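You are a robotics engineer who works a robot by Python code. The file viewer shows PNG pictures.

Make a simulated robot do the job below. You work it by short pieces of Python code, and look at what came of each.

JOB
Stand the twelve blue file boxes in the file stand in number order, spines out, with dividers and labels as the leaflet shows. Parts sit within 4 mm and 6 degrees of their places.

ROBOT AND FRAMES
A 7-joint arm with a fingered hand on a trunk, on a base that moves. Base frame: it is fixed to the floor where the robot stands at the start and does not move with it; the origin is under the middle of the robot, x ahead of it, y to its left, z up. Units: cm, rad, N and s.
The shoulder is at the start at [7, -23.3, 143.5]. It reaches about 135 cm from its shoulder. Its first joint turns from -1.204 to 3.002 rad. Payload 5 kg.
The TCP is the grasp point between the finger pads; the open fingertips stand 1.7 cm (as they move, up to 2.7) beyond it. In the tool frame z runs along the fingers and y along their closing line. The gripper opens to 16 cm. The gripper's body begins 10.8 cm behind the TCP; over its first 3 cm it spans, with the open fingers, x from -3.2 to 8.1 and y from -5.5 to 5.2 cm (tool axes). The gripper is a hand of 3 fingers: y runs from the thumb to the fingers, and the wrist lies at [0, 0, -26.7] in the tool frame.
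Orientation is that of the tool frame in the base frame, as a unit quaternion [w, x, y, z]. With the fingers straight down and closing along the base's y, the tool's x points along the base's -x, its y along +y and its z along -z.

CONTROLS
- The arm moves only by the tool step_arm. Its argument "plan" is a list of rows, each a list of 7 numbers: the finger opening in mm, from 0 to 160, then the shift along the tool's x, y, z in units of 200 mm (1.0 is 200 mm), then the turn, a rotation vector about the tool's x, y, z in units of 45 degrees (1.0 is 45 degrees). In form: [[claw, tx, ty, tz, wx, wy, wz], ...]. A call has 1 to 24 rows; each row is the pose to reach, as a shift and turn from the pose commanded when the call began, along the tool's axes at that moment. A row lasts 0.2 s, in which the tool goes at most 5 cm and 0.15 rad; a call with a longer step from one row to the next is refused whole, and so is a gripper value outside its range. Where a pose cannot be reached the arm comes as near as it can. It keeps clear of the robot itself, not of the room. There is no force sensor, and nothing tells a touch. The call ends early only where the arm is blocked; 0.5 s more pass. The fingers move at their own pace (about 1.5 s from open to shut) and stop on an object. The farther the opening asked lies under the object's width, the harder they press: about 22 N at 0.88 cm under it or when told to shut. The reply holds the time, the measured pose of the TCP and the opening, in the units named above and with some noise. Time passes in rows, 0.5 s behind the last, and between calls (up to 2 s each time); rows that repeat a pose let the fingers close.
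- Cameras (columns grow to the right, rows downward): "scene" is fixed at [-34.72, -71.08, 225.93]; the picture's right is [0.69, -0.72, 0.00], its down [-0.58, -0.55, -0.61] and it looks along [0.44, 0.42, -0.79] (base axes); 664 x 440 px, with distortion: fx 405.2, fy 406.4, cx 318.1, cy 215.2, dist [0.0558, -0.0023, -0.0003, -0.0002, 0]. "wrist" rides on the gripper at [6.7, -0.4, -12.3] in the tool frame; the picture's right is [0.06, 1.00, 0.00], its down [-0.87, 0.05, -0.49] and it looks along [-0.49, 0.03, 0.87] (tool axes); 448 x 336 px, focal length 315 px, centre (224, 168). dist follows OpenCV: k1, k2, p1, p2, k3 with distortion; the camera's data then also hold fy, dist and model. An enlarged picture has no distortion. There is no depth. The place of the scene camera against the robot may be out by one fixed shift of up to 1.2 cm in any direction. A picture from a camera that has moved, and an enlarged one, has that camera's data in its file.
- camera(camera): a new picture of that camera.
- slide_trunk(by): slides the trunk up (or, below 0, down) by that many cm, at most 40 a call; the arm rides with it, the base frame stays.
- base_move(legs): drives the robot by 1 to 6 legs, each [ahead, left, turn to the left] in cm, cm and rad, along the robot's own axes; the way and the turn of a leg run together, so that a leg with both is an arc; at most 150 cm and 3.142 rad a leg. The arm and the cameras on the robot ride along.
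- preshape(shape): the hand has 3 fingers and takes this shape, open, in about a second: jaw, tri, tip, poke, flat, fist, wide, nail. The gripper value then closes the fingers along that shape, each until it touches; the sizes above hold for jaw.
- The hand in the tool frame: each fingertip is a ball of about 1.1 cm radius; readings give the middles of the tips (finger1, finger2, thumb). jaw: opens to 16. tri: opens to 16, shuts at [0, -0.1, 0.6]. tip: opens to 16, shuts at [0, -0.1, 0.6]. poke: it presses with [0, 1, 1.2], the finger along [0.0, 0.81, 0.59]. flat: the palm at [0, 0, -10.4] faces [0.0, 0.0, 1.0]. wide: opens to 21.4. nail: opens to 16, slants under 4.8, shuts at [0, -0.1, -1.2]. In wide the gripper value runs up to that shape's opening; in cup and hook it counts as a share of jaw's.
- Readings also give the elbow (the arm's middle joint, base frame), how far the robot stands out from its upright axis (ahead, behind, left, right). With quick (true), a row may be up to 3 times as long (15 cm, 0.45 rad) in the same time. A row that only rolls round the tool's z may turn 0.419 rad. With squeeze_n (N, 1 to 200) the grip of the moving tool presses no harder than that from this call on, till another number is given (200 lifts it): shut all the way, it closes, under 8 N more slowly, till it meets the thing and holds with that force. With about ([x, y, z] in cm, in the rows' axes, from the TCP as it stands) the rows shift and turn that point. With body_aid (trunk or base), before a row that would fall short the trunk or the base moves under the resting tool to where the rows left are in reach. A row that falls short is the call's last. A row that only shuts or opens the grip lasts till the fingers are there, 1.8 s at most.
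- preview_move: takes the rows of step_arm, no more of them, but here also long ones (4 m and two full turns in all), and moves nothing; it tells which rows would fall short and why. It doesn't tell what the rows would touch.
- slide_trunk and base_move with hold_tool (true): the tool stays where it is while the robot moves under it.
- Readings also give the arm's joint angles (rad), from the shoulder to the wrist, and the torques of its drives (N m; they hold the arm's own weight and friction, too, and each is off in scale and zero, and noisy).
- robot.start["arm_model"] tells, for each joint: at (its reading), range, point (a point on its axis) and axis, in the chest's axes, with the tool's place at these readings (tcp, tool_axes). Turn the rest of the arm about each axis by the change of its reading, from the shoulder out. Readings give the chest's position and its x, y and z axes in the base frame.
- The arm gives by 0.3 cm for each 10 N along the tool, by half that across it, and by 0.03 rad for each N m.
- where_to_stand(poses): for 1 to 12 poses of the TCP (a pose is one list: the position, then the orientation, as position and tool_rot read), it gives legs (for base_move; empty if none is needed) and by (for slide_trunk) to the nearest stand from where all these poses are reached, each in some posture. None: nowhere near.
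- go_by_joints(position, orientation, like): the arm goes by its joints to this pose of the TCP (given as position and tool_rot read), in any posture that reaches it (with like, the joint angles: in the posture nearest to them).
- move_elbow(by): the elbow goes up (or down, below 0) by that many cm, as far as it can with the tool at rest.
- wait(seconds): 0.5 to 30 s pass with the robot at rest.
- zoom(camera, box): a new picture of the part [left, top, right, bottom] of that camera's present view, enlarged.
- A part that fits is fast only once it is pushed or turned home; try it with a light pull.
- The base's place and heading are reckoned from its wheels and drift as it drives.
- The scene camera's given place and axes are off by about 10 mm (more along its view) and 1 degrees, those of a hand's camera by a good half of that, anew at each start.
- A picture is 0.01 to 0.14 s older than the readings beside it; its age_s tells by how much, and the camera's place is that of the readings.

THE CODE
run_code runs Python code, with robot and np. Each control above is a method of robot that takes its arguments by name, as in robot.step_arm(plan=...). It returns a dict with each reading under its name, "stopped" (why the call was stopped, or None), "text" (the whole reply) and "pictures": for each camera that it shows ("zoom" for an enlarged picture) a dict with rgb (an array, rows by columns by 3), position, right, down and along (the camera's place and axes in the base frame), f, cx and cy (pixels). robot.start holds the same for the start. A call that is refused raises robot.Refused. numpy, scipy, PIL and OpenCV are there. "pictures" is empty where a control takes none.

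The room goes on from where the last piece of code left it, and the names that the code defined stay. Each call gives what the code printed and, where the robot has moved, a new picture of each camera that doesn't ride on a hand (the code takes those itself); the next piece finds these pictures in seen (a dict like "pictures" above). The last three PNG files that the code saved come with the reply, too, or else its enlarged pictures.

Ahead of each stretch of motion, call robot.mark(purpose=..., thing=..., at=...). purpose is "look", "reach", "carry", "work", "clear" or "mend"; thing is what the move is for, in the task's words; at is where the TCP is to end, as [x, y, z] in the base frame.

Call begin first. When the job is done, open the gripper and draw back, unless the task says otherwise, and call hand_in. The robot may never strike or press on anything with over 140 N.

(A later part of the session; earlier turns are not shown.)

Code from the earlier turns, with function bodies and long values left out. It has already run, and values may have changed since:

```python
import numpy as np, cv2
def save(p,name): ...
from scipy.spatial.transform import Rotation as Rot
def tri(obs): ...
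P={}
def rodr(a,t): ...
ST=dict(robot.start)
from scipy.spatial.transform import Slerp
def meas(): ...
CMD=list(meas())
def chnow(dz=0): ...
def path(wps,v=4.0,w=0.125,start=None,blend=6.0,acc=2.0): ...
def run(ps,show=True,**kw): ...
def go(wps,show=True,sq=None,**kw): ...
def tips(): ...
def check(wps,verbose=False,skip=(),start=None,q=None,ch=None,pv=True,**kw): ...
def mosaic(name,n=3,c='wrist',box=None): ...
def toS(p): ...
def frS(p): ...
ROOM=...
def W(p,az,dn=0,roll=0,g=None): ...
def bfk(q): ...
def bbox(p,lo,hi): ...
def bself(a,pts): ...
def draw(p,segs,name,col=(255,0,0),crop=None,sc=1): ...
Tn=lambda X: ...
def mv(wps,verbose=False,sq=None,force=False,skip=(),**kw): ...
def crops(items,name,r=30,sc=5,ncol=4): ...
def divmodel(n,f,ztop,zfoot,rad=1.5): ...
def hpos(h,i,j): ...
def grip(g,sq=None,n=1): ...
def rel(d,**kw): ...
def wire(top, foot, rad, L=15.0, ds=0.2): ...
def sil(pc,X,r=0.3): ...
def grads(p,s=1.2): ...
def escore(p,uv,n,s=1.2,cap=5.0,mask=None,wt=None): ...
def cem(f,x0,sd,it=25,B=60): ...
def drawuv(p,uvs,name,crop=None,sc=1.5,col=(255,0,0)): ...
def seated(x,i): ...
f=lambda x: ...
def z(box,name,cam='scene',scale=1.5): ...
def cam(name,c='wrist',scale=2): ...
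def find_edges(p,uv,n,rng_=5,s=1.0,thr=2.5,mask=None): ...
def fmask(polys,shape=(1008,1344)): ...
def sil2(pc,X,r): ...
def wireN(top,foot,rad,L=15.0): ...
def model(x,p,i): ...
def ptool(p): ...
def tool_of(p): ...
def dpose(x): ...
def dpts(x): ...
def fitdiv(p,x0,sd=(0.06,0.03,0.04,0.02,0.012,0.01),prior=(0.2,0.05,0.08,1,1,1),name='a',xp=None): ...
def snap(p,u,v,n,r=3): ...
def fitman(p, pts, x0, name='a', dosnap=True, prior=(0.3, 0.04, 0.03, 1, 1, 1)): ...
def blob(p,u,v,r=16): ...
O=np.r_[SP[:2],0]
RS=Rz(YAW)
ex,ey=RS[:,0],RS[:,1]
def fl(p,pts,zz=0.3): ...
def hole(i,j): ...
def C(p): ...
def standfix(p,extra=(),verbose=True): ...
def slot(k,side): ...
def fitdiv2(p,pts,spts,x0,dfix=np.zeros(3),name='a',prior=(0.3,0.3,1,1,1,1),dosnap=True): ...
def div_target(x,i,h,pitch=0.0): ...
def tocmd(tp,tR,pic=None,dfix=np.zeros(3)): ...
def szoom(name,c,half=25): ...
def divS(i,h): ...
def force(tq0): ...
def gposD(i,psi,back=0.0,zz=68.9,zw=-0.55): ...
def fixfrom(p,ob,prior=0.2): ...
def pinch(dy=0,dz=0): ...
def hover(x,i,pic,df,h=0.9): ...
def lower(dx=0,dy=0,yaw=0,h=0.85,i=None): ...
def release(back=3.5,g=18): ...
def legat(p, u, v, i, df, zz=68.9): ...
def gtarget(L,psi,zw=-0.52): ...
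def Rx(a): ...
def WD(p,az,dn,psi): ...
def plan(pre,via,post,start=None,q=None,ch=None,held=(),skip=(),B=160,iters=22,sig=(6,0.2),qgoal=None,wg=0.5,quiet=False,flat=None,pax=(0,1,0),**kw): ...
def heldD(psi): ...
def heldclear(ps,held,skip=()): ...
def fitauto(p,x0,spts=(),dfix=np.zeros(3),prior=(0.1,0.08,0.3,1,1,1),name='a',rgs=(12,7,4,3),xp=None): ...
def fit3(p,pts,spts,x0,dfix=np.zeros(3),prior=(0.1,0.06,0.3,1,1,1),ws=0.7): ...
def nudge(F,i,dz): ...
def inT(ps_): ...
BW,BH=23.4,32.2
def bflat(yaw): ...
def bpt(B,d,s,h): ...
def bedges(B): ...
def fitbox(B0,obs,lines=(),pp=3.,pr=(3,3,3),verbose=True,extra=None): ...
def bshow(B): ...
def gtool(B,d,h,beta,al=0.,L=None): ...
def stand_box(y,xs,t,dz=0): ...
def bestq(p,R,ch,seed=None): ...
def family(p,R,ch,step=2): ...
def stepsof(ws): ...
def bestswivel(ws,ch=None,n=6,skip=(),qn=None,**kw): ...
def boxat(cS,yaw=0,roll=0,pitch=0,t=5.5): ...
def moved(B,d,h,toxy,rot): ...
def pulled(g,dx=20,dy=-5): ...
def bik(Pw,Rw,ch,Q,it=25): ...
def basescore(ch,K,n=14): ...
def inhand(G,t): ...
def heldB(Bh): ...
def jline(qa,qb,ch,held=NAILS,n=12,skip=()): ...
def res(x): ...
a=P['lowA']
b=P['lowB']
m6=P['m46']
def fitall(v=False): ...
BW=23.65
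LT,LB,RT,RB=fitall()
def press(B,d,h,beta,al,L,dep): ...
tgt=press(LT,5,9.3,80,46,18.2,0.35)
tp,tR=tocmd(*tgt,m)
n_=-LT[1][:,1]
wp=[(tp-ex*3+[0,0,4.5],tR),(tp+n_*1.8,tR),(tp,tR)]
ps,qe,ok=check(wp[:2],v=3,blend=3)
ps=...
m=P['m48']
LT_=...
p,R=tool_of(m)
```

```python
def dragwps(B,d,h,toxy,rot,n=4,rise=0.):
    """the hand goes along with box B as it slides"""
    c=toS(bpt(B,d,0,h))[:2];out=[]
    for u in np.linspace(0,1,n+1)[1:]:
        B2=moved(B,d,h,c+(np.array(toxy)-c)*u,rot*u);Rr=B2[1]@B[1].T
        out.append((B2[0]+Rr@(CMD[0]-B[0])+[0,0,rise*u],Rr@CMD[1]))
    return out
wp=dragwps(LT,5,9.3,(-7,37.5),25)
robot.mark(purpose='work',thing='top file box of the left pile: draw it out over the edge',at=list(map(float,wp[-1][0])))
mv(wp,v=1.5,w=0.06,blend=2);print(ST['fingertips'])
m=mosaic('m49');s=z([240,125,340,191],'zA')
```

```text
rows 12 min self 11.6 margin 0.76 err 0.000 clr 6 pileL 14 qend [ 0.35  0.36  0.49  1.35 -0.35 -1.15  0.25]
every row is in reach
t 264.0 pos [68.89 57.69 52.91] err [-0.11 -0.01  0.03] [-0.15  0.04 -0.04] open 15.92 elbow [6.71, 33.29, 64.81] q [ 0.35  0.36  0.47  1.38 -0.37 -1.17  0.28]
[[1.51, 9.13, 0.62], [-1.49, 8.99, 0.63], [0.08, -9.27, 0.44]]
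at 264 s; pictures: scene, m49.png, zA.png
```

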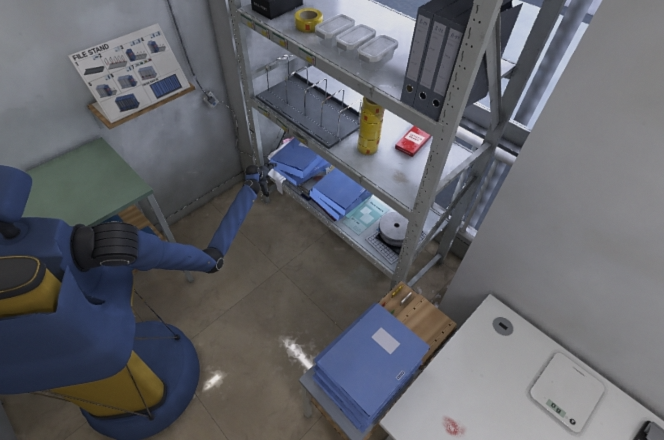

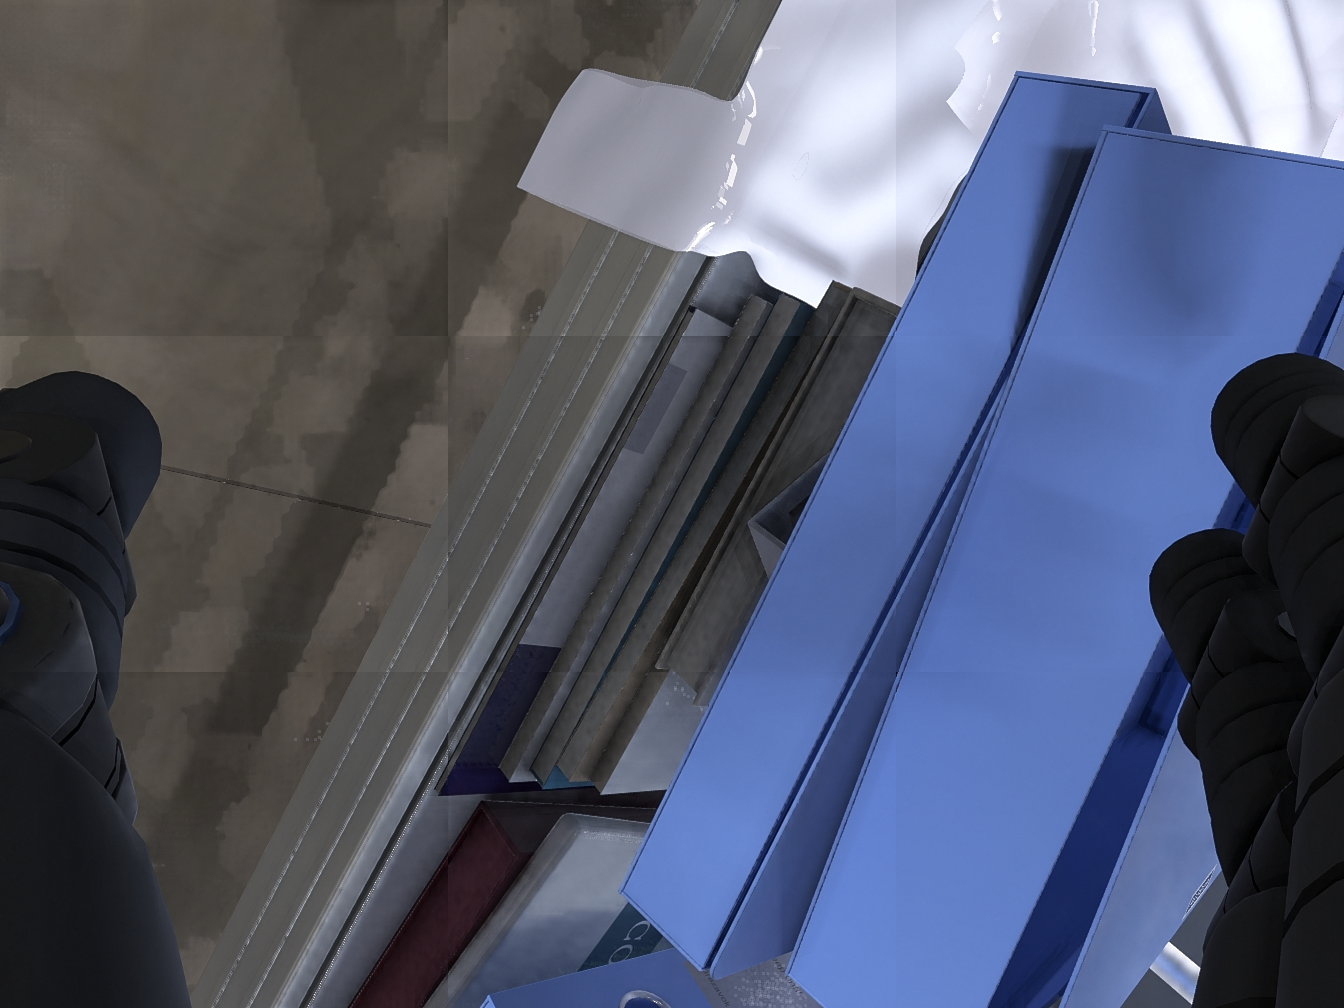

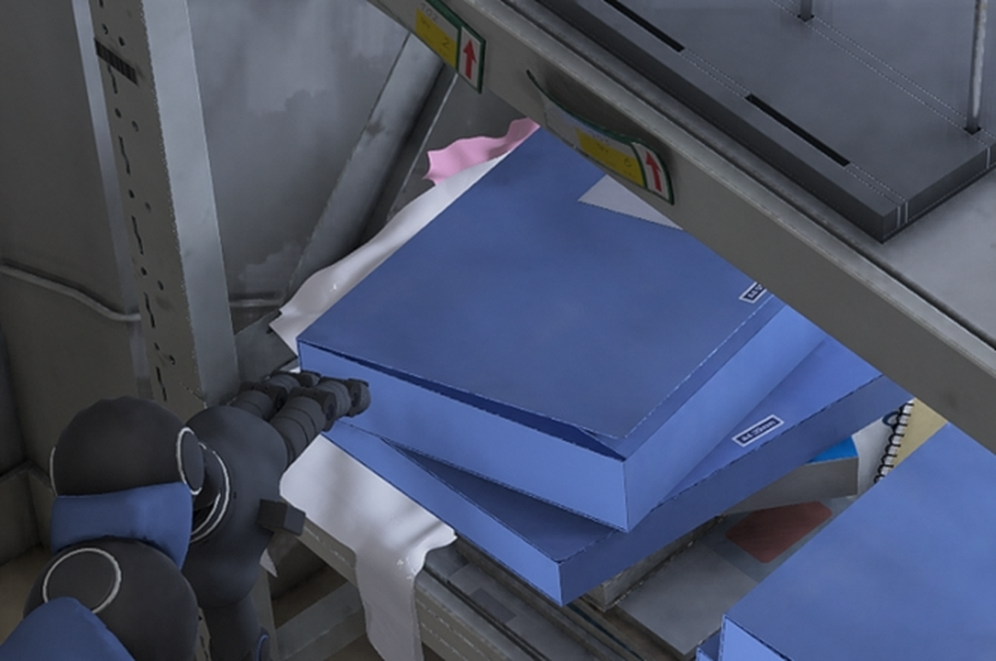

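```python
off=CMD[0]-tool_of(P['m49'])[0];print(off)
tgt=press(LT,5.5,10,80,48,18.2,0.0);tp,tR=tgt[0]+off*0.5,tgt[1]@tool_of(P['m49'])[1].T@CMD[1];print('thumb',toS(tgt[0]+tgt[1]@[0,-9.2,0.5]))
robot.mark(purpose='mend',thing='top file box of the left pile',at=list(map(float,tgt[0])))
wp=[(CMD[0]+[0,0,2.6]+ex*1,CMD[1]),(tp+n_*2.4-ex*2,tR),(tp+n_*1.0,tR)]
mv(wp,v=2.5,blend=2)
tq0=np.array(ST['joint torques']);p0,R0=meas();print(ST['fingertips'],tq0)
go([(tp-n_*1.3,tR)],v=0.7);print(ST['fingertips'],ST['joint torques'],'F',force(tq0))
m=mosaic('m50');s=z([240,125,340,191],'zA')
```

```text
[ 0.16  0.03 -0.03]
thumb [-7.69 39.51 45.82]
rows 9 min self 11.8 margin 0.72 err 0.000 clr 7 pileL 14 qend [ 0.73  0.49 -0.03  0.76  0.14 -1.04  0.47]
every row is in reach
t 266.2 pos [82.06 63.52 52.67] err [-0.02 -0.05 -0.05] [-0.11  0.28  0.15] open 15.92 elbow [19.93, 40.98, 77.56] q [ 0.71  0.49 -0.02  0.8   0.15 -1.07  0.46]
[[1.51, 9.13, 0.62], [-1.49, 8.99, 0.63], [0.08, -9.27, 0.44]] [46.64 21.83  5.02 17.08  1.02  0.93  0.  ]
t 267.8 pos [81.98 63.4  50.84] err [0.09 0.08 0.39] [ 0.12 -1.08  0.05] open 15.95 elbow [19.43, 41.02, 76.93] q [ 0.7   0.48 -0.03  0.78  0.16 -1.02  0.47]
[[1.51, 9.38, 0.38], [-1.51, 9.31, 0.57], [0.08, -9.27, 0.44]] [38.77, 17.98, 3.05, 12.09, -0.06, -0.74, -0.11] F [-2.98 -0.68 -7.24]
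at 268 s; pictures: scene, m50.png, zA.png
```

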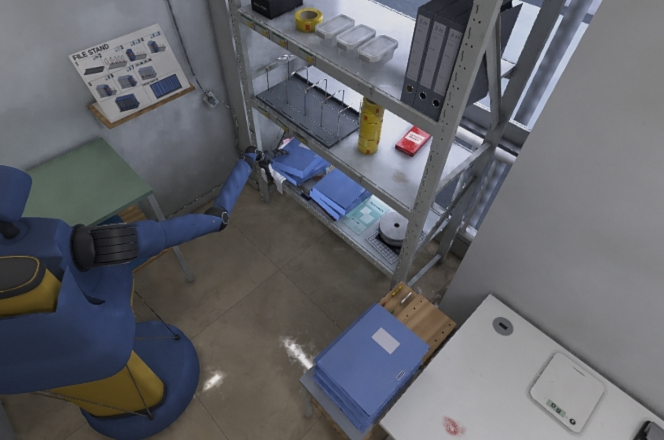

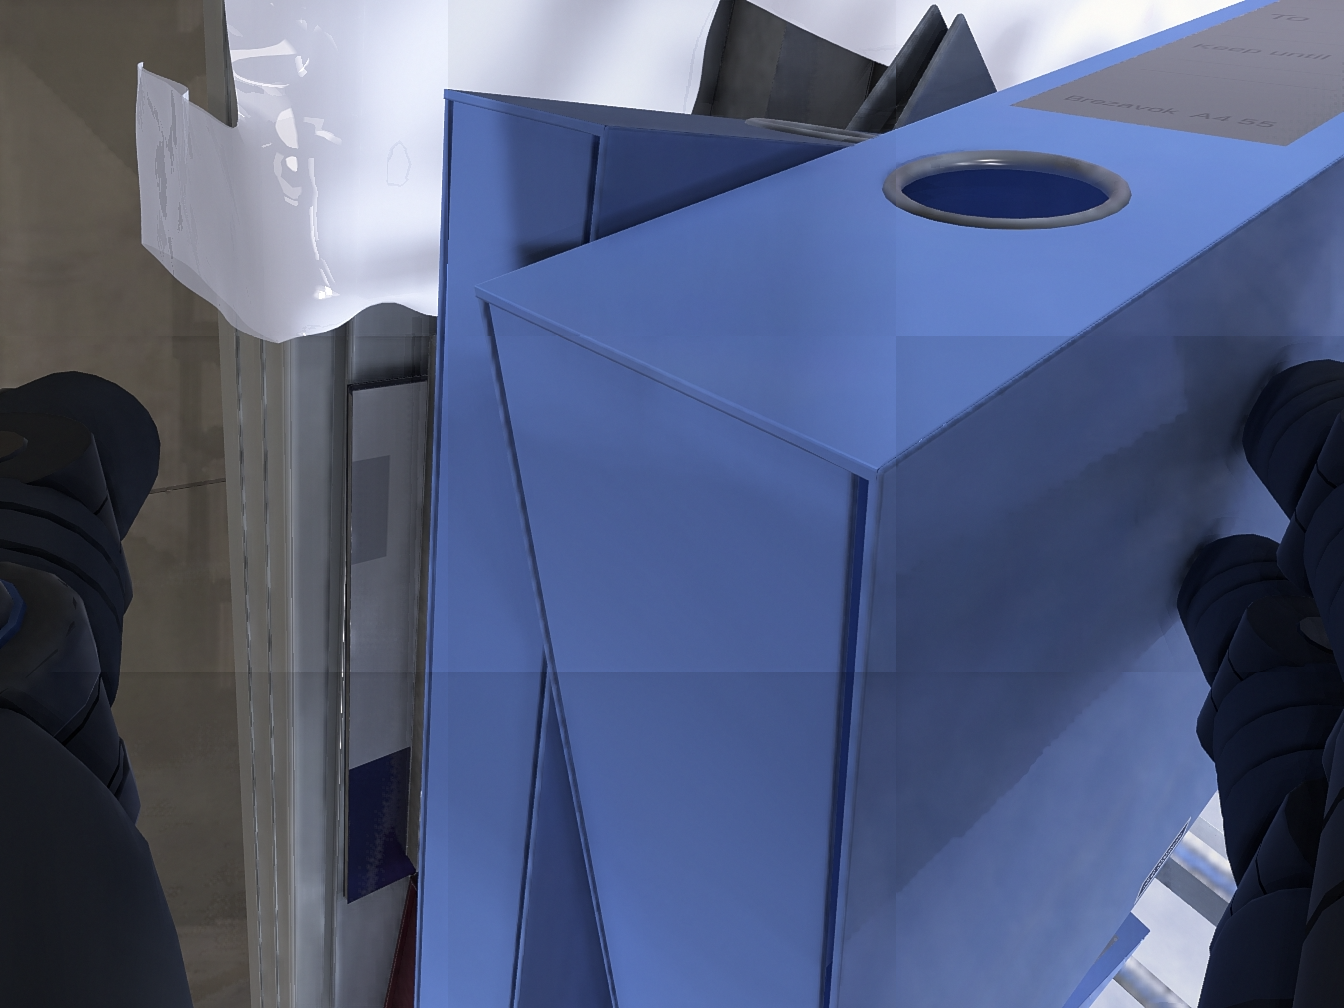

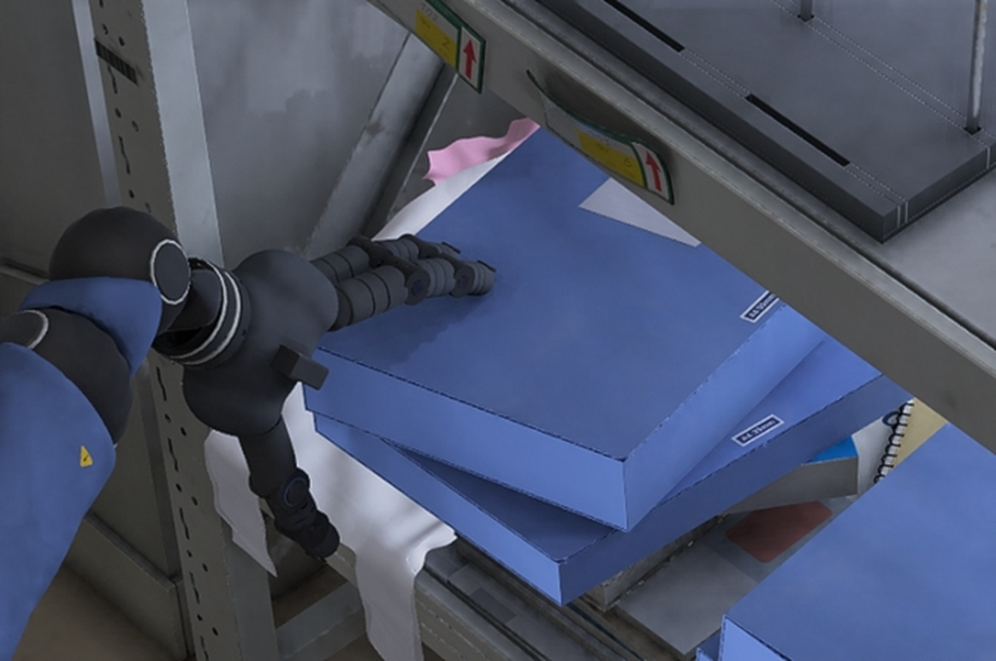

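```python
wpall=dragwps(LT,5.5,10,(-6.3,37.5),25,n=8)
robot.mark(purpose='work',thing='top file box of the left pile: draw it out over the edge',at=list(map(float,wpall[-1][0])))
wp=[(CMD[0]-n_*0.6,CMD[1])]+[(p-n_*0.6,R) for p,R in wpall[:3]]
go(wp,v=1.2,w=0.05,blend=0.5);print(ST['fingertips'],ST['joint torques'],'F',force(tq0))
m=mosaic('m51');s=z([240,125,340,191],'zA')
```

```text
t 269.9 pos [77.16 61.16 51.38] err [0.14 0.14 0.88] [ 0.13 -2.15  0.31] open 15.94 elbow [14.72, 34.89, 71.07] q [ 0.51  0.48  0.13  1.07  0.   -1.08  0.41]
[[1.45, 8.88, 0.67], [-1.48, 9.1, 0.61], [0.08, -9.27, 0.44]] [24.2, 21.42, 5.76, 5.42, 0.45, -3.74, 0.28] F [ -5.95 -11.74 -14.73]
at 270 s; pictures: scene, m51.png, zA.png
```

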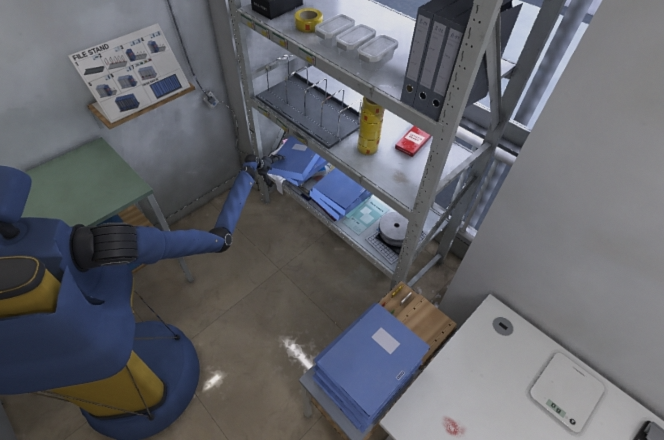

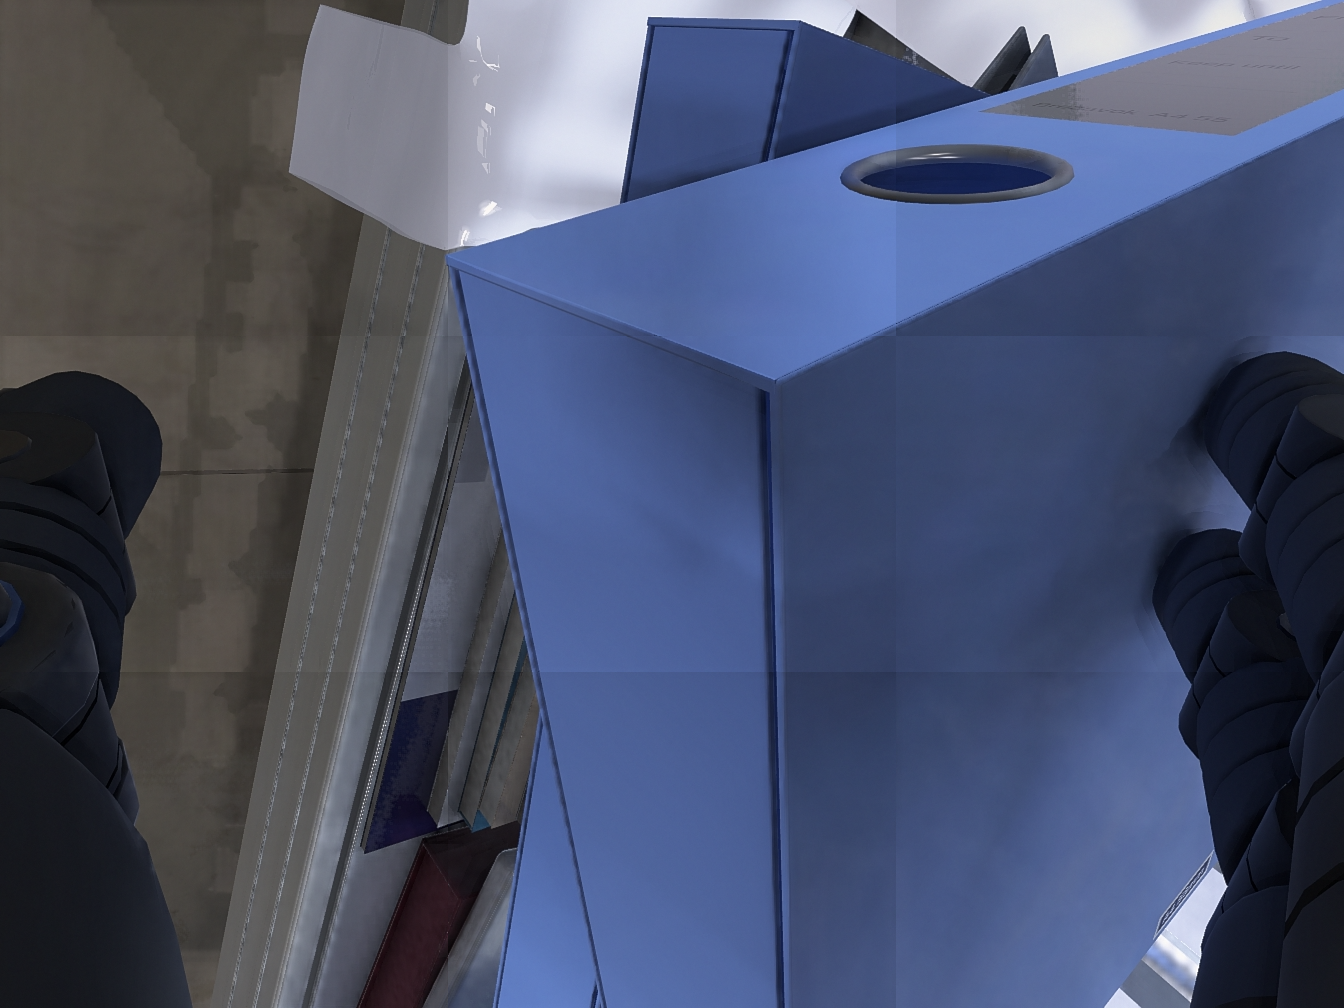

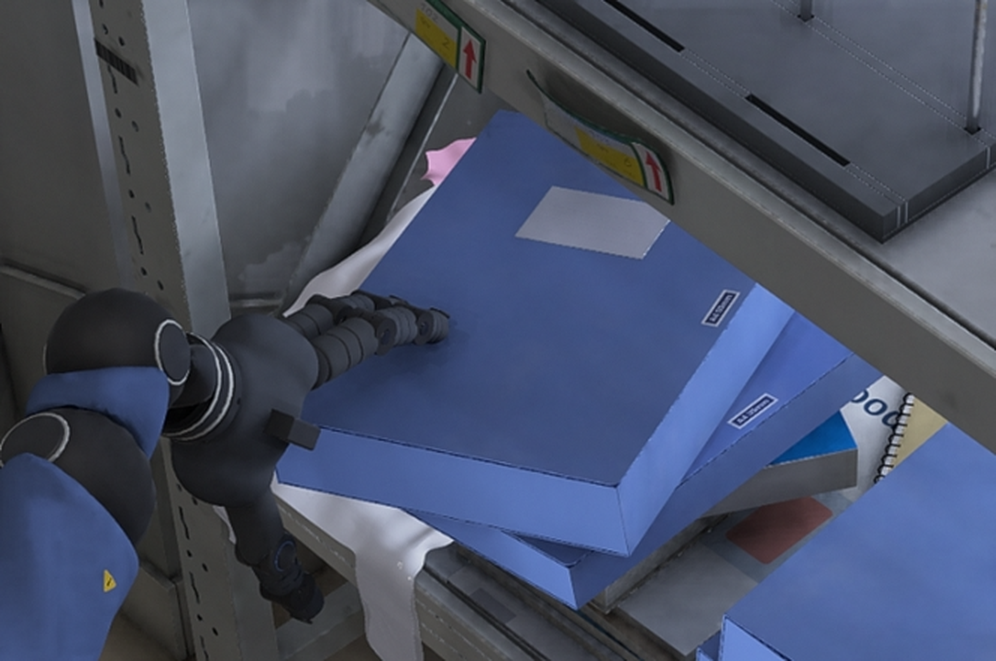

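```python
m=P['m51'];s=P['zA']
LT1=fitbox(moved(LT,5.5,10,(1.5,40),12),[(m,(0,1,0),447,254),(m,(0,-1,0),779,380),(s,(BW,-1,0),618,487),(s,(BW,1,0),628,556),(s,(0,1,0),277,482),(s,(0,-1,BH),498,110)],[(m,(0,-1,0),(0,-1,BH),1340,112),(m,(0,1,0),(0,1,BH),1330,0),(m,(0,1,0),(BW,1,0),600,1000),(m,(0,-1,0),(BW,-1,0),786,1000)],pp=3,pr=(3,3,10))
LB1=fitbox(LB,[(m,(0,1,0),648,17),(m,(0,-1,0),801,20),(s,(BW,-1,0),570,566),(s,(BW,1,0),576,610)],[(s,(BW,-1,0),(BW,-1,BH),850,357),(m,(0,1,0),(BW,1,0),497,1000)],pp=3,pr=(3,3,10))
p,R=tool_of(m);print([(LT1[1].T@(p+R@np.array(t)-LT1[0])+[0,2.75,0]).round(2) for t in ST['fingertips'][:2]],toS(tips()[0]),toS(tips()[1]))
draw(s,bedges(LT1)+bedges(LB1),'a')
```

```text
res [-4.4 -2.4 -0.  -0.3  0.1 -1.9  4.   1.4  5.3  3.1  6.5 -3.8 -4.1  4.  -0.9  3.7] sd [0.02 0.01 0.02] [0.09 0.09 0.05]
  flat: spine corner (cover) [-9.53 41.6  55.43] open corner [-0.48 20.04 58.97] centre [ 9.91 36.52 53.77] yaw 22.4 rise d/h 8.6 -2.5
res [-0.7  1.2  1.  -1.1 -0.4 -2.1  3.2 -0.7  0.4 -2.5] sd [0.08 0.01 0.08] [0.2  0.23 0.16]
  flat: spine corner (cover) [-4.25 44.71 49.31] open corner [-3.27 21.43 53.37] centre [12.34 33.45 49.66] yaw 2.4 rise d/h 9.8 0.1
[array([ 4.08, -0.69,  9.93]), array([ 7.01, -0.71,  9.65])] [ 1.35 41.77 56.22] [ 2.21 39.   56.69]
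at 270 s; pictures: a.png
```

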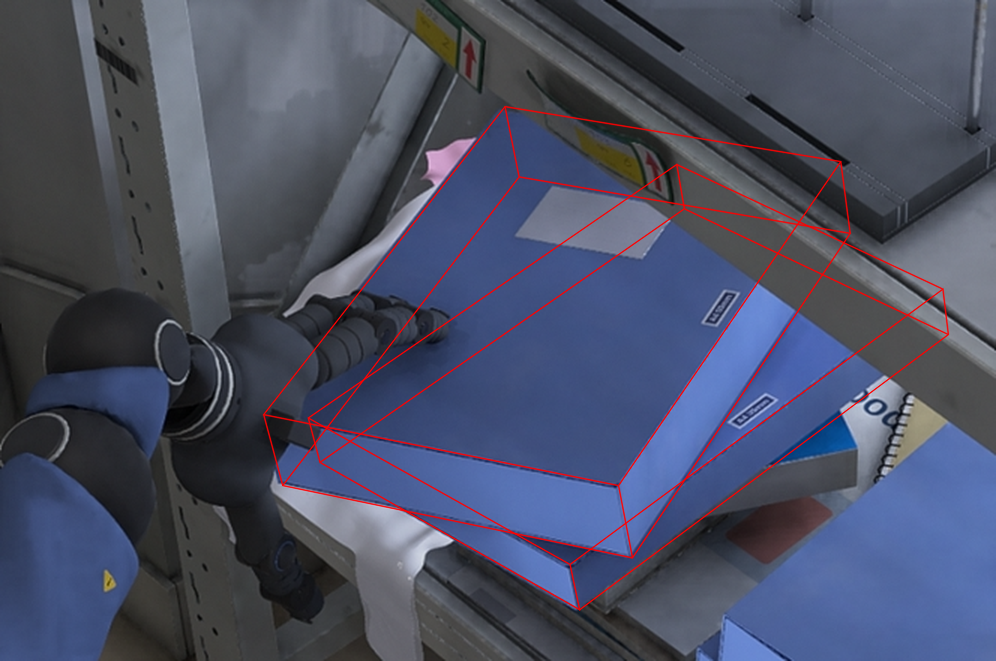

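```python
deps=[0.25,0.0,-0.15,-0.3,-0.4]
wp=[(p-n_*d_,R) for (p,R),d_ in zip(wpall[3:],deps)]
go(wp,v=1.2,w=0.05,blend=0.5);print(ST['fingertips'],ST['joint torques'],'F',force(tq0),toS(tips()[0]),toS(tips()[1]))
m=mosaic('m52');s=z([240,125,340,191],'zA')
```

```text
t 273.3 pos [69.43 57.58 52.43] err [-0.05  0.09 -0.1 ] [-0.03 -0.02 -0.13] open 15.95 elbow [7.66, 33.08, 65.82] q [ 0.36  0.38  0.46  1.34 -0.41 -1.18  0.33]
[[1.51, 9.02, 0.76], [-1.51, 9.12, 0.7], [0.08, -9.27, 0.44]] [33.95, 25.74, 2.64, 17.24, 0.43, 0.85, -0.42] F [-1.33 -4.49 -4.18] [-6.8  39.28 56.9 ] [-5.27 36.69 57.19]
at 273 s; pictures: scene, m52.png, zA.png
```

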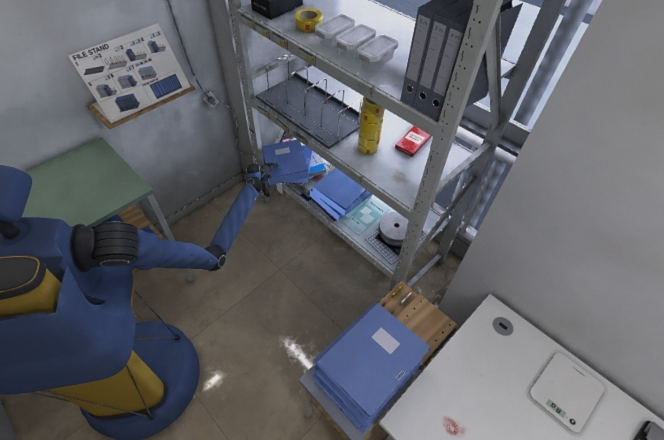

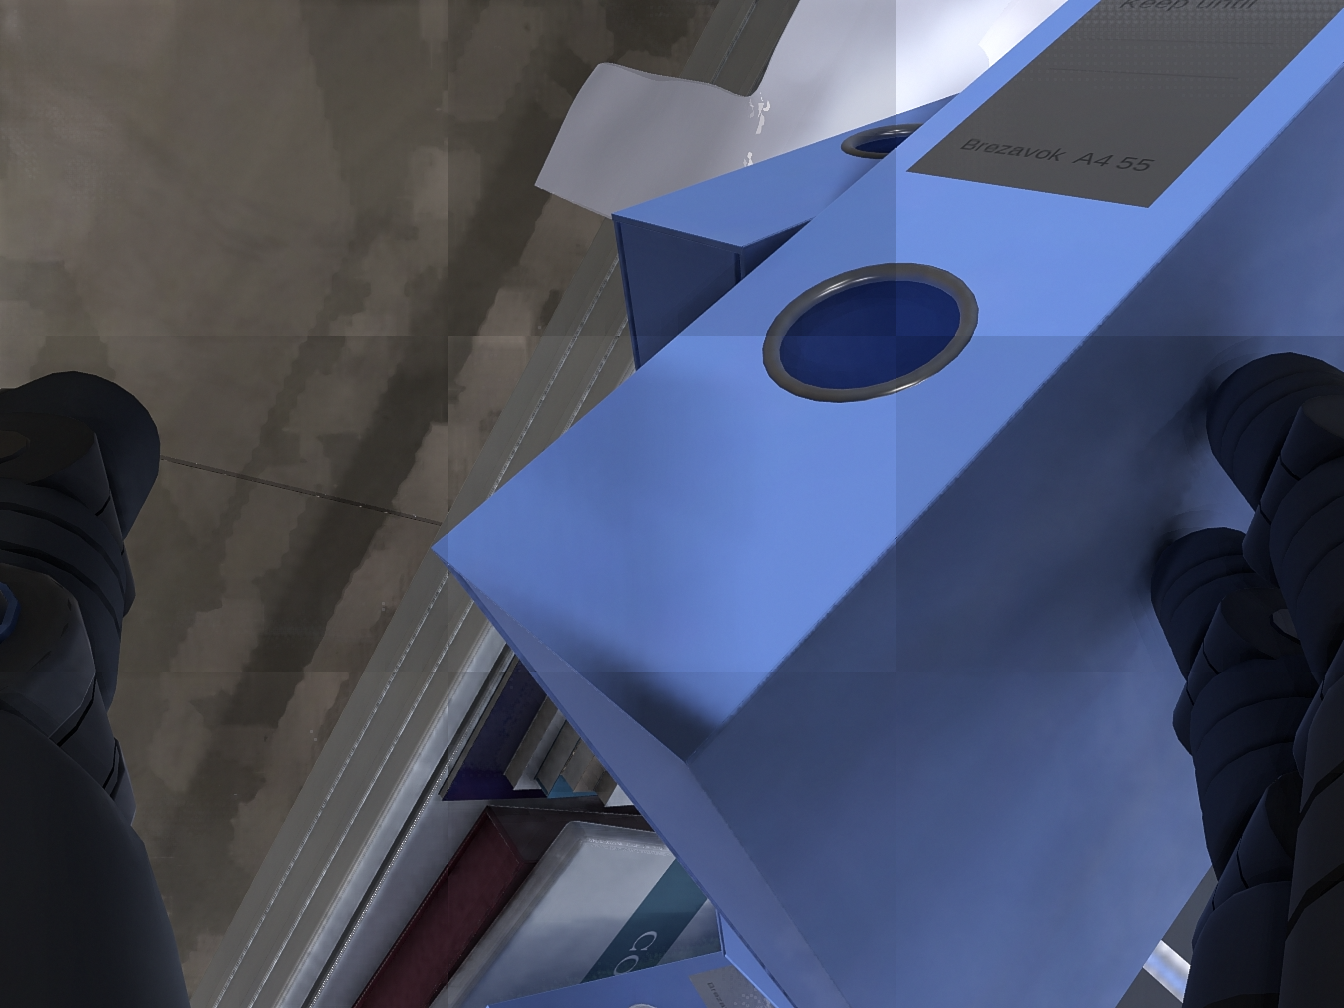

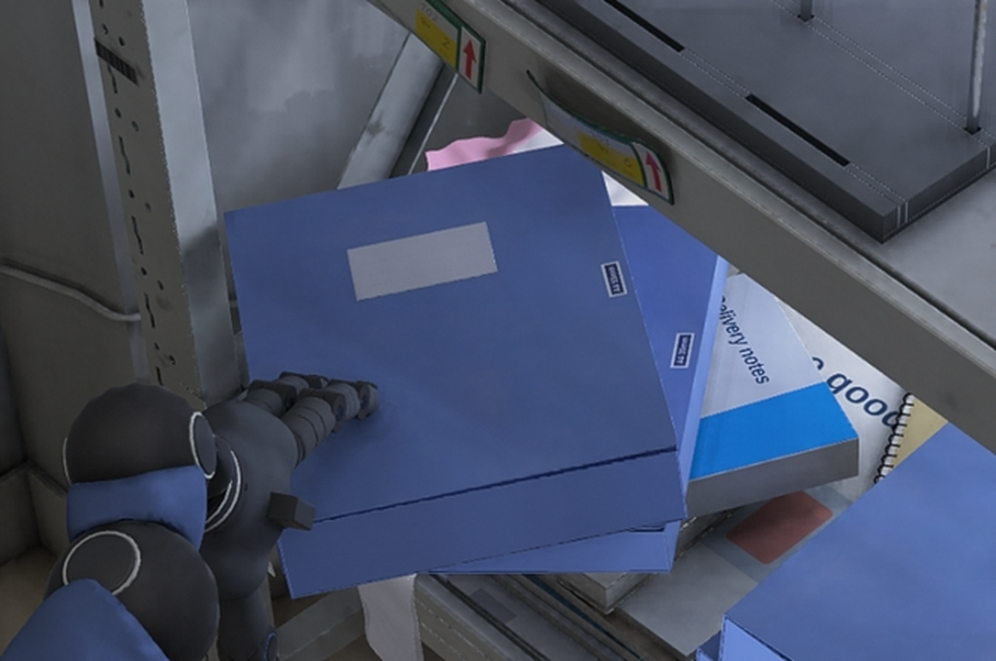

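```python
m=P['m52'];s=P['zA']
LT2=fitbox(moved(LT,5.5,10,(-6,38),40),[(m,(0,1,0),432,547),(m,(0,-1,0),688,763),(s,(BW,-1,0),679,447),(s,(BW,1,0),686,517),(s,(0,1,0),292,598),(s,(0,-1,BH),224,212)],[(m,(0,-1,0),(0,-1,BH),1340,62),(m,(0,1,0),(0,1,BH),1050,0),(s,(0,-1,BH),(BW,-1,BH),563,144)],pp=3,pr=(5,5,15))
LB2=fitbox(moved(LB,5,10,(0,35),38),[(m,(0,1,0),611,212),(m,(0,-1,0),745,246),(s,(BW,-1,0),664,527),(s,(BW,1,0),671,571)],[(s,(0,1,0),(BW,1,0),420,573),(m,(0,1,0),(0,1,BH),960,94),(m,(0,1,0),(BW,1,0),636,370),(s,(0,-1,BH),(BW,-1,BH),630,206),(s,(BW,-1,0),(BW,-1,BH),719,258)],pp=5,pr=(5,5,15))
p,R=tool_of(m);print([(LT2[1].T@(p+R@np.array(t)-LT2[0])+[0,2.75,0]).round(2) for t in ST['fingertips'][:2]])
for B in(LT2,LB2):print([toS(bpt(B,d,1,h)).round(1) for d,h in((0,0),(BW,0),(BW,BH),(0,BH))])
draw(s,bedges(LT2)+bedges(LB2),'a')
```

```text
res [-3.4 -2.4  2.1  0.7 -0.3 -2.   3.9  0.8  2.9  1.8 -1.   0.1  0.5 -1.6  0.6] sd [0.02 0.01 0.02] [0.12 0.1  0.09]
  flat: spine corner (cover) [-15.64  32.64  56.85] open corner [ 4.37 20.17 58.74] centre [ 2.95 39.47 53.07] yaw 57.5 rise d/h 4.6 -7.1
res [-0.7  0.5  2.1 -0.7  0.8 -0.8  1.3  0.6  0.1  1.5 -2.4  2.2 -1.9] sd [0.04 0.01 0.06] [0.18 0.13 0.1 ]
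  flat: spine corner (cover) [-12.53  37.58  50.76] open corner [ 2.65 19.66 53.6 ] centre [ 7.41 38.55 48.84] yaw 39.6 rise d/h 6.9 -5.7
[array([ 3.95, -0.98, 10.36]), array([ 6.63, -0.9 ,  8.97])]
[array([-15.6,  31.8,  51.4]), array([ 4.4, 19.4, 53.3]), array([21.5, 46.3, 49.3]), array([ 1.5, 58.8, 47.4])]
[array([-12.5,  37. ,  47.3]), array([ 2.6, 19.1, 50.1]), array([27.3, 39.5, 46.9]), array([12.2, 57.4, 44.1])]
at 273 s; pictures: a.png
```

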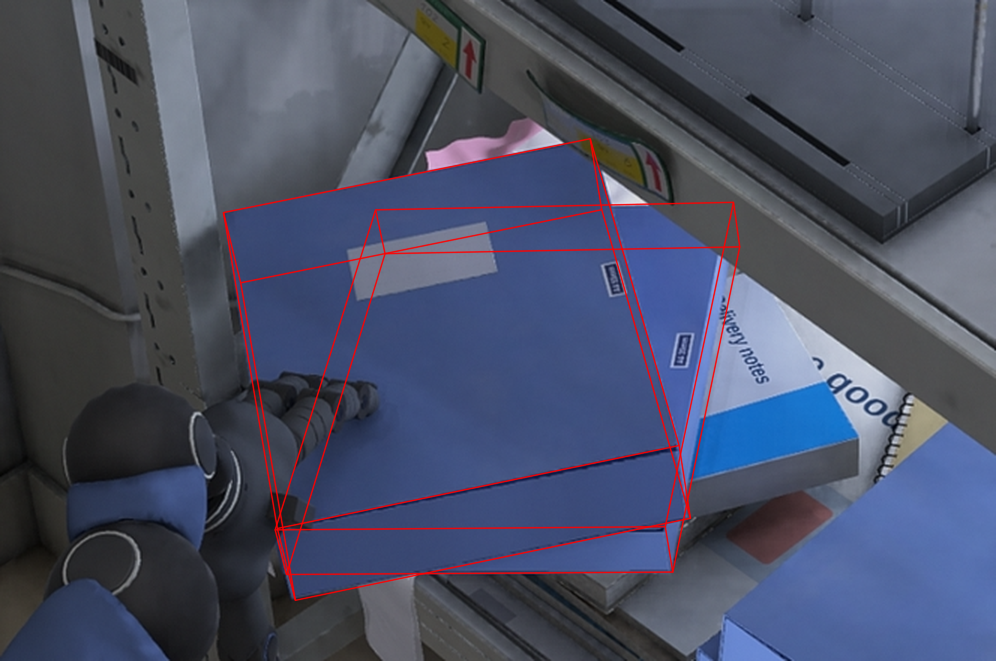

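```python
from scipy.optimize import brentq
def chain(base,Ls,tip,k=0.54):
    D=np.hypot(tip[0]-base[0],tip[1]-base[1])
    def pts(th):
        a=np.cumsum([0,-th,-k*th]);return np.cumsum(np.array(Ls)[:,None]*np.c_[np.sin(a),np.cos(a)],0)
    th=0 if D>=sum(Ls)-1e-3 else brentq(lambda t:np.linalg.norm(pts(t)[-1])-D,0,2)
    p=pts(th);a=np.arctan2(tip[0]-base[0],tip[1]-base[1])-np.arctan2(*p[-1]);c,s_=np.cos(a),np.sin(a)
    return np.vstack([[0,0],np.c_[c*p[:,0]+s_*p[:,1],-s_*p[:,0]+c*p[:,1]]])+base
_JP={}
def jawpts(g,body=True):
    key=(round(g),body)
    if key in _JP:return _JP[key]
    out=[]
    for xs,sg,base,Ls,tz in(((1.5,-1.5),1,(3,-10.6),(6.2,4,2.6),0.6),((0,),-1,(3.4,-11.1),(6.2,4.2,2.55),0.5)):
        J=chain(np.array(base),Ls,(1.12+g/20,tz));pl=[(J[3],1.1),((J[3]+J[2])/2,1.15),(J[2],1.3),((J[2]+J[1])/2,1.3),(J[1],1.5),(J[1]*0.67+J[0]*0.33,1.45),(J[1]*0.33+J[0]*0.67,1.5),(J[0],1.8)]
        for x in xs:out+=[([x,sg*p[0],p[1]],r) for p,r in pl]
    if body:out+=[([0,y,-13.6],3.3) for y in(-2.4,0,2.4)]+[([0,0,-17],3.8),([0,0,-22],4.2),([0,0,-27],5),([6.7,-0.4,-13.6],1.8),([4.5,0,-14],1.2),([-4.7,0,-13],1.3)]
    _JP[key]=out;return out
def boxdist(X,B):
    L=(X-B[0])@B[1];lo=np.array([0,-B[2]/2,0]);hi=np.array([BW,B[2]/2,BH]);q=np.maximum(lo-L,L-hi);return np.linalg.norm(np.maximum(q,0),axis=-1)+np.minimum(q.max(-1),0)
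def handbox(ps,boxes,every=1,room=()):
    for i in list(range(0,len(ps)-1,every))+[len(ps)-1]:
        p,R,g=ps[i];J=jawpts(g);X=p+np.array([j[0] for j in J])@R.T;r=np.array([j[1] for j in J]);o=[]
        for k,B in boxes.items():d=boxdist(X,B)-r;o.append('%s %.1f(%d)'%(k,d.min(),d.argmin()))
        for k in room:d=bbox(toS_(X),*ROOM[k])-r;o.append('%s %.1f(%d)'%(k,d.min(),d.argmin()))
        print(i,toS(p).round(1),'g %.0f'%g,' '.join(o),'zmin %.1f'%(X[:,2]-r).min())
def toS_(X):return (np.asarray(X)-O)@RS
for g in(0,35,55,80):print(g,[np.round(j[0][1:],1).tolist() for j in jawpts(g)[:8:2]])
c=lambda k:C(P[k])
for n,ob in [('book corner',[(c('m47'),803,380),(c('m49'),750,522)]),('pt1',[(c('m48'),927,18),(c('m51'),1022,27),(c('m50'),935,5)]),('pt2',[(c('m48'),950,28),(c('m51'),1045,34)]),('dark',[(c('m48'),718,2),(c('m51'),857,10)]),('bookB',[(c('m47'),826,152),(c('m49'),835,282)]),('clothtip',[(c('m47'),559,137),(c('m49'),517,187)]),('blue mag',[(c('m47'),649,594),(c('m49'),438,795)])]:
    X,e=tri(ob);print(n,toS(X),e)
save(P['m47'],'a.png')
```

```text
0 [[1.1, 0.6], [3.1, -1.1], [4.9, -4.7], [3.6, -8.6]]
35 [[2.9, 0.6], [4.6, -1.3], [5.9, -5.1], [4.0, -8.8]]
55 [[3.9, 0.6], [5.4, -1.5], [6.3, -5.4], [4.1, -8.9]]
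80 [[5.1, 0.6], [6.4, -1.7], [6.8, -5.7], [4.2, -9.0]]
book corner [-0.61 31.48 45.09] [0.05, 0.05]
pt1 [11.22 47.57 43.4 ] [0.26, 0.49, 0.25]
pt2 [11.03 47.58 44.17] [0.37, 0.37]
dark [ 8.44 46.79 39.22] [0.03, 0.03]
bookB [ 2.63 39.4  40.55] [0.05, 0.05]
clothtip [-2.99 36.9  29.15] [0.04, 0.04]
blue mag [ 0.43 14.76 37.9 ] [0.01, 0.01]
at 273 s; pictures: a.png
```

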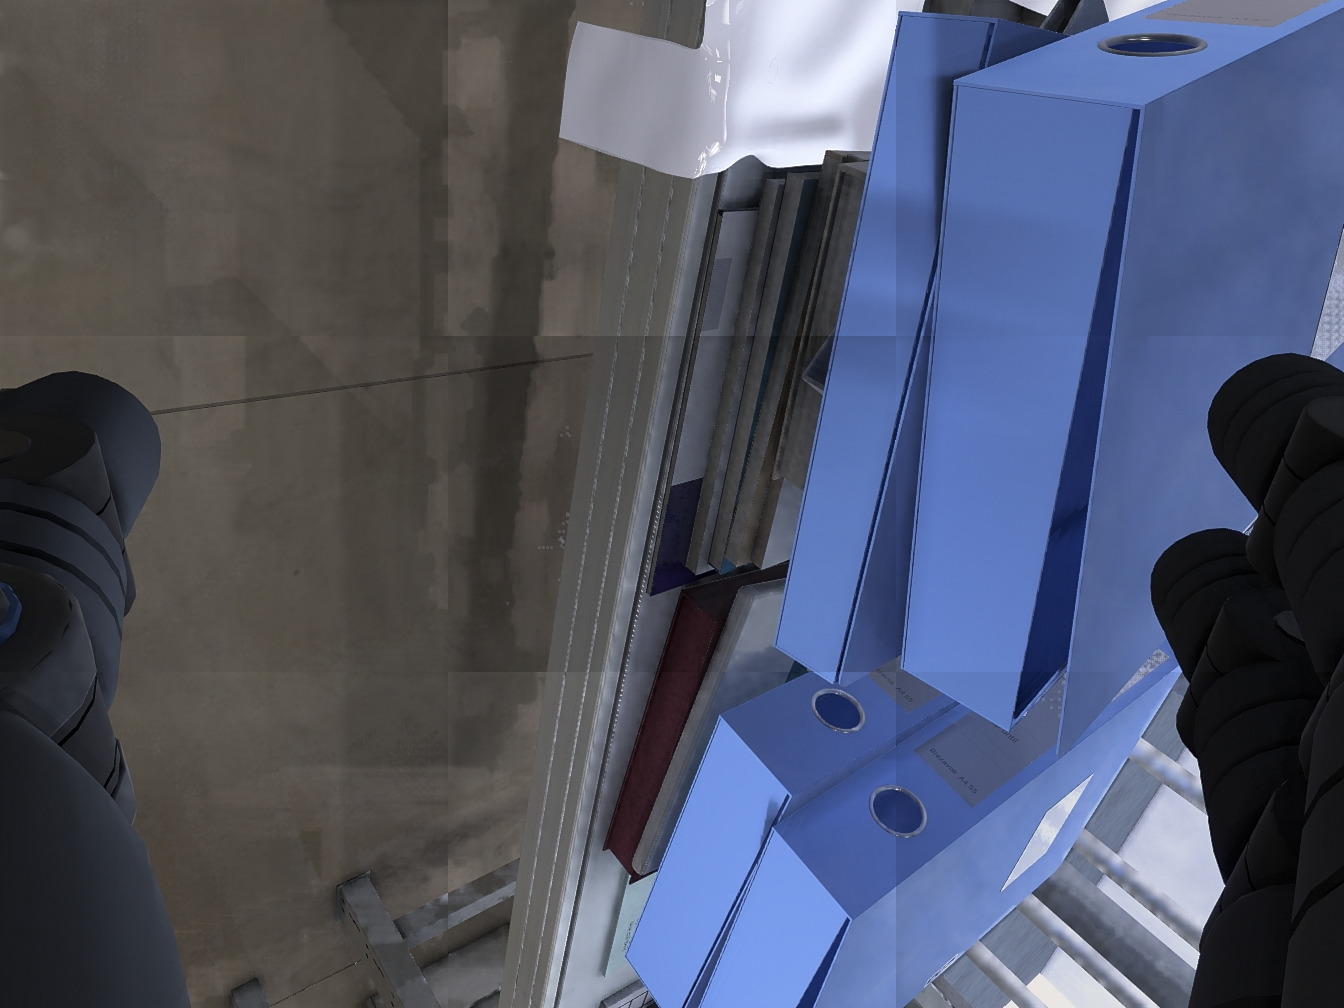

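```python
def rocked(B,a,b,ang):
    a=frS(a);ax=frS(b)-a;Rr=rodr(ax/np.linalg.norm(ax),np.radians(ang));return (a+Rr@(B[0]-a),Rr@B[1],B[2])
LT3=rocked(LT2,[-0.6,31.5,47],[12.2,57.4,44.1],4.5);LB3=rocked(LB2,[-0.6,31.5,47],[12.2,57.4,44.1],4.5);bshow(LT3)
G=(4.2,24.5,22);gp=gtool(LT3,*G);pg=(gp[0]-gp[1][:,2]*10,gp[1],85)
mid=Slerp([0,1],Rot.from_matrix([CMD[1],gp[1]]))
wp=[(CMD[0]+[0,0,2.6]-ex*0.7,CMD[1],160),(CMD[0]+[0,0,4.5]-ex*7+ey*5,mid(0.3).as_matrix(),150),(pg[0]-ex*4-ey*3+[0,0,1.5],mid(0.8).as_matrix(),110),pg]
ps=path(wp[:1],v=0.9)+path(wp[1:],v=2.5,w=0.11,start=wp[0][:2],blend=3)
handbox(ps,{'LT':LT3,'LB':LB3},2,('postL','low'))
_,qe,ok=check(wp+[gp],True)
handbox([gp+(85,),gp+(55,)],{'LT':LT3,'LB':LB3},1,('postL','low'))
```

```text
flat: spine corner (cover) [-14.9   32.4   57.91] open corner [ 5.07 19.74 57.96] centre [ 3.44 39.23 53.08] yaw 57.6 rise d/h 0.1 -7.6
0 [-12.7  33.8  52.7] g 160 LT -0.3(8) LB 5.0(8) postL 19.7(0) low 17.9(16) zmin 46.0
2 [-13.1  33.8  54.3] g 160 LT 1.2(8) LB 6.5(8) postL 19.8(0) low 19.1(16) zmin 47.5
4 [-13.3  33.8  55.1] g 160 LT 2.0(8) LB 7.3(8) postL 19.8(0) low 19.7(16) zmin 48.4
6 [-15.1  35.2  55.7] g 157 LT 3.0(0) LB 8.3(0) postL 19.5(0) low 21.0(16) zmin 48.5
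8 [-18.2  38.2  56.6] g 151 LT 5.0(8) LB 9.7(16) postL 19.1(0) low 23.0(16) zmin 48.7
10 [-17.7  41.8  56.1] g 138 LT 6.1(8) LB 8.1(16) postL 17.0(0) low 21.1(16) zmin 48.1
12 [-15.2  45.7  55. ] g 123 LT 6.0(8) LB 7.6(16) postL 13.5(0) low 17.3(16) zmin 47.1
14 [-12.4  49.4  53.8] g 108 LT 5.6(8) LB 8.1(16) postL 10.0(0) low 13.6(16) zmin 45.9
16 [-9.3 51.9 52.6] g 88 LT 4.3(8) LB 7.8(16) postL 6.9(0) low 10.6(16) zmin 44.7
17 [-8.9 52.3 52.4] g 85 LT 4.1(8) LB 7.7(16) postL 6.4(0) low 10.3(16) zmin 44.4
0 [69. 58. 53.] [ 0.37  0.38  0.48  1.34 -0.43 -1.19  0.32] e 0.00 self 12.2 elb [ 8. 33. 66.] clr 16 pileL 14
3 [65. 62. 56.] [ 0.23  0.51  0.05  1.52  0.09 -1.11  0.45] e 0.00 self 14.2 elb [ 8. 25. 66.] clr 22 green 12
6 [68. 69. 55.] [ 0.45  0.58 -0.55  1.24  0.79 -0.95  0.46] e 0.00 self 14.9 elb [15. 30. 71.] clr 12 green 12
9 [74. 74. 53.] [ 0.77  0.31 -0.74  0.43  0.98 -0.58  0.69] e 0.00 self 11.2 elb [14. 52. 76.] clr 6 green 8
12 [83. 73. 52.] [ 1.    0.32 -1.81  0.1   0.   -0.97  2.13] e 0.17 self 12.1 elb [17. 57. 82.] clr 8 green 7
13 [84. 73. 52.] [ 1.    0.33 -1.8   0.1   0.   -0.96  2.13] e 0.19 self 12.2 elb [17. 56. 82.] clr 8 green 7
rows 14 min self 11.0 margin 0.06 err 0.186 clr 5 green 7 qend [ 1.    0.33 -1.8   0.1   0.   -0.96  2.13]
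would fall short: row 12, 13, 14 (row 12: the arm is stretched; short by 1.8 cm and 0.017 rad; the last pose is in reach with the trunk moved by -10.0 cm; with body_aid the robot looks for a place from which the rows are in reach)
0 [ 0.9 50.4 52. ] g 85 LT 1.5(8) LB 0.0(16) postL 4.5(4) low 6.3(18) zmin 43.9
1 [ 0.9 50.4 52. ] g 55 LT 0.0(16) LB 0.0(16) postL 4.5(4) low 7.0(20) zmin 44.4
at 273 s; pictures: scene
```

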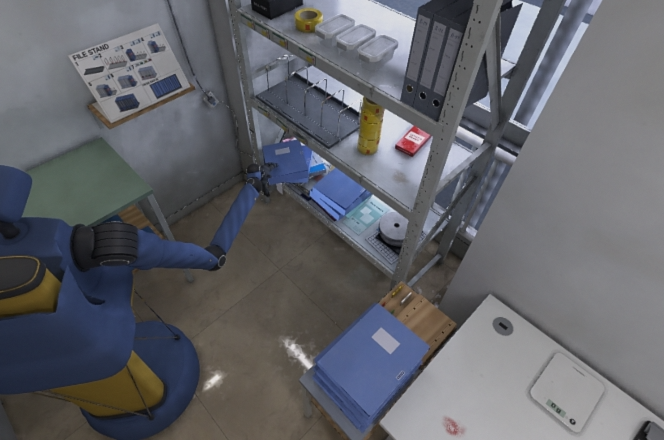

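```python
G=(4.0,25,28);gp=gtool(LT3,*G);pg=(gp[0]-gp[1][:,2]*10,gp[1],85)
mid=Slerp([0,1],Rot.from_matrix([CMD[1],gp[1]]))
wp=[(CMD[0]+[0,0,2.6]-ex*0.7,CMD[1],160),(CMD[0]+[0,0,4.5]-ex*6+ey*5,mid(0.3).as_matrix(),150),(pg[0]-ex*5-ey*4+[0,0,2],mid(0.75).as_matrix(),110)]
ps=path(wp[:1],v=0.9)+path(wp[1:],v=2.5,w=0.11,start=wp[0][:2],blend=3)
_,qe,ok=check(wp)
_,qe2,ok2=check([wp[-1],pg,gp,(gp[0]+[0,0,2]-ey*2-ex*3,gp[1]),W([-24,40,60],15,0,-85)],True,start=(wp[-1][0]-[0,0,12],wp[-1][1]),q=qe,ch=chnow(-12))
robot.mark(purpose='reach',thing='top file box of the left pile',at=list(map(float,gp[0])))
if ok:run(ps);s=z([240,125,340,191],'zA')
```

```text
rows 9 min self 12.1 margin 0.60 err 0.000 clr 10 green 11 qend [ 0.49  0.49 -0.53  1.09  0.87 -0.74  0.43]
every row is in reach
0 [69. 72. 43.] [ 0.49  0.5  -0.53  1.11  0.87 -0.76  0.41] e 0.00 self 13.5 elb [13. 35. 58.] clr 10 green 11
3 [70. 72. 52.] [ 0.54  0.53 -0.55  1.19  0.96 -0.83  0.31] e 0.00 self 14.2 elb [16. 35. 60.] clr 11 green 11
6 [78. 74. 52.] [ 0.74  0.42 -0.61  0.74  0.97 -0.57  0.47] e 0.00 self 13.0 elb [17. 46. 64.] clr 11 green 9
9 [80. 72. 54.] [ 0.7   0.47 -0.58  0.8   0.93 -0.56  0.5 ] e 0.00 self 13.8 elb [18. 43. 64.] clr 12 pileL 14
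12 [70. 68. 57.] [ 0.43  0.63 -0.55  1.34  1.   -0.66  0.46] e 0.00 self 15.8 elb [16. 28. 60.] clr 13 green 12
15 [60. 65. 60.] [ 0.23  0.75 -0.53  1.67  1.04 -0.66  0.5 ] e 0.00 self 17.9 elb [13. 17. 60.] clr 12 green 12
16 [59. 65. 60.] [ 0.21  0.76 -0.53  1.7   1.04 -0.66  0.51] e 0.00 self 18.1 elb [13. 16. 60.] clr 12 green 12
rows 17 min self 13.0 margin 0.42 err 0.000 clr 10 green 11 qend [ 0.21  0.76 -0.53  1.7   1.04 -0.66  0.51]
t 276.8 pos [69.35 71.51 54.39] err [-0.02 -0.   -0.13] [-0.06 -0.01  0.19] open 11.15 elbow [12.66, 35.08, 69.29] q [ 0.48  0.49 -0.52  1.11  0.89 -0.74  0.39]
at 277 s; pictures: scene, zA.png
```

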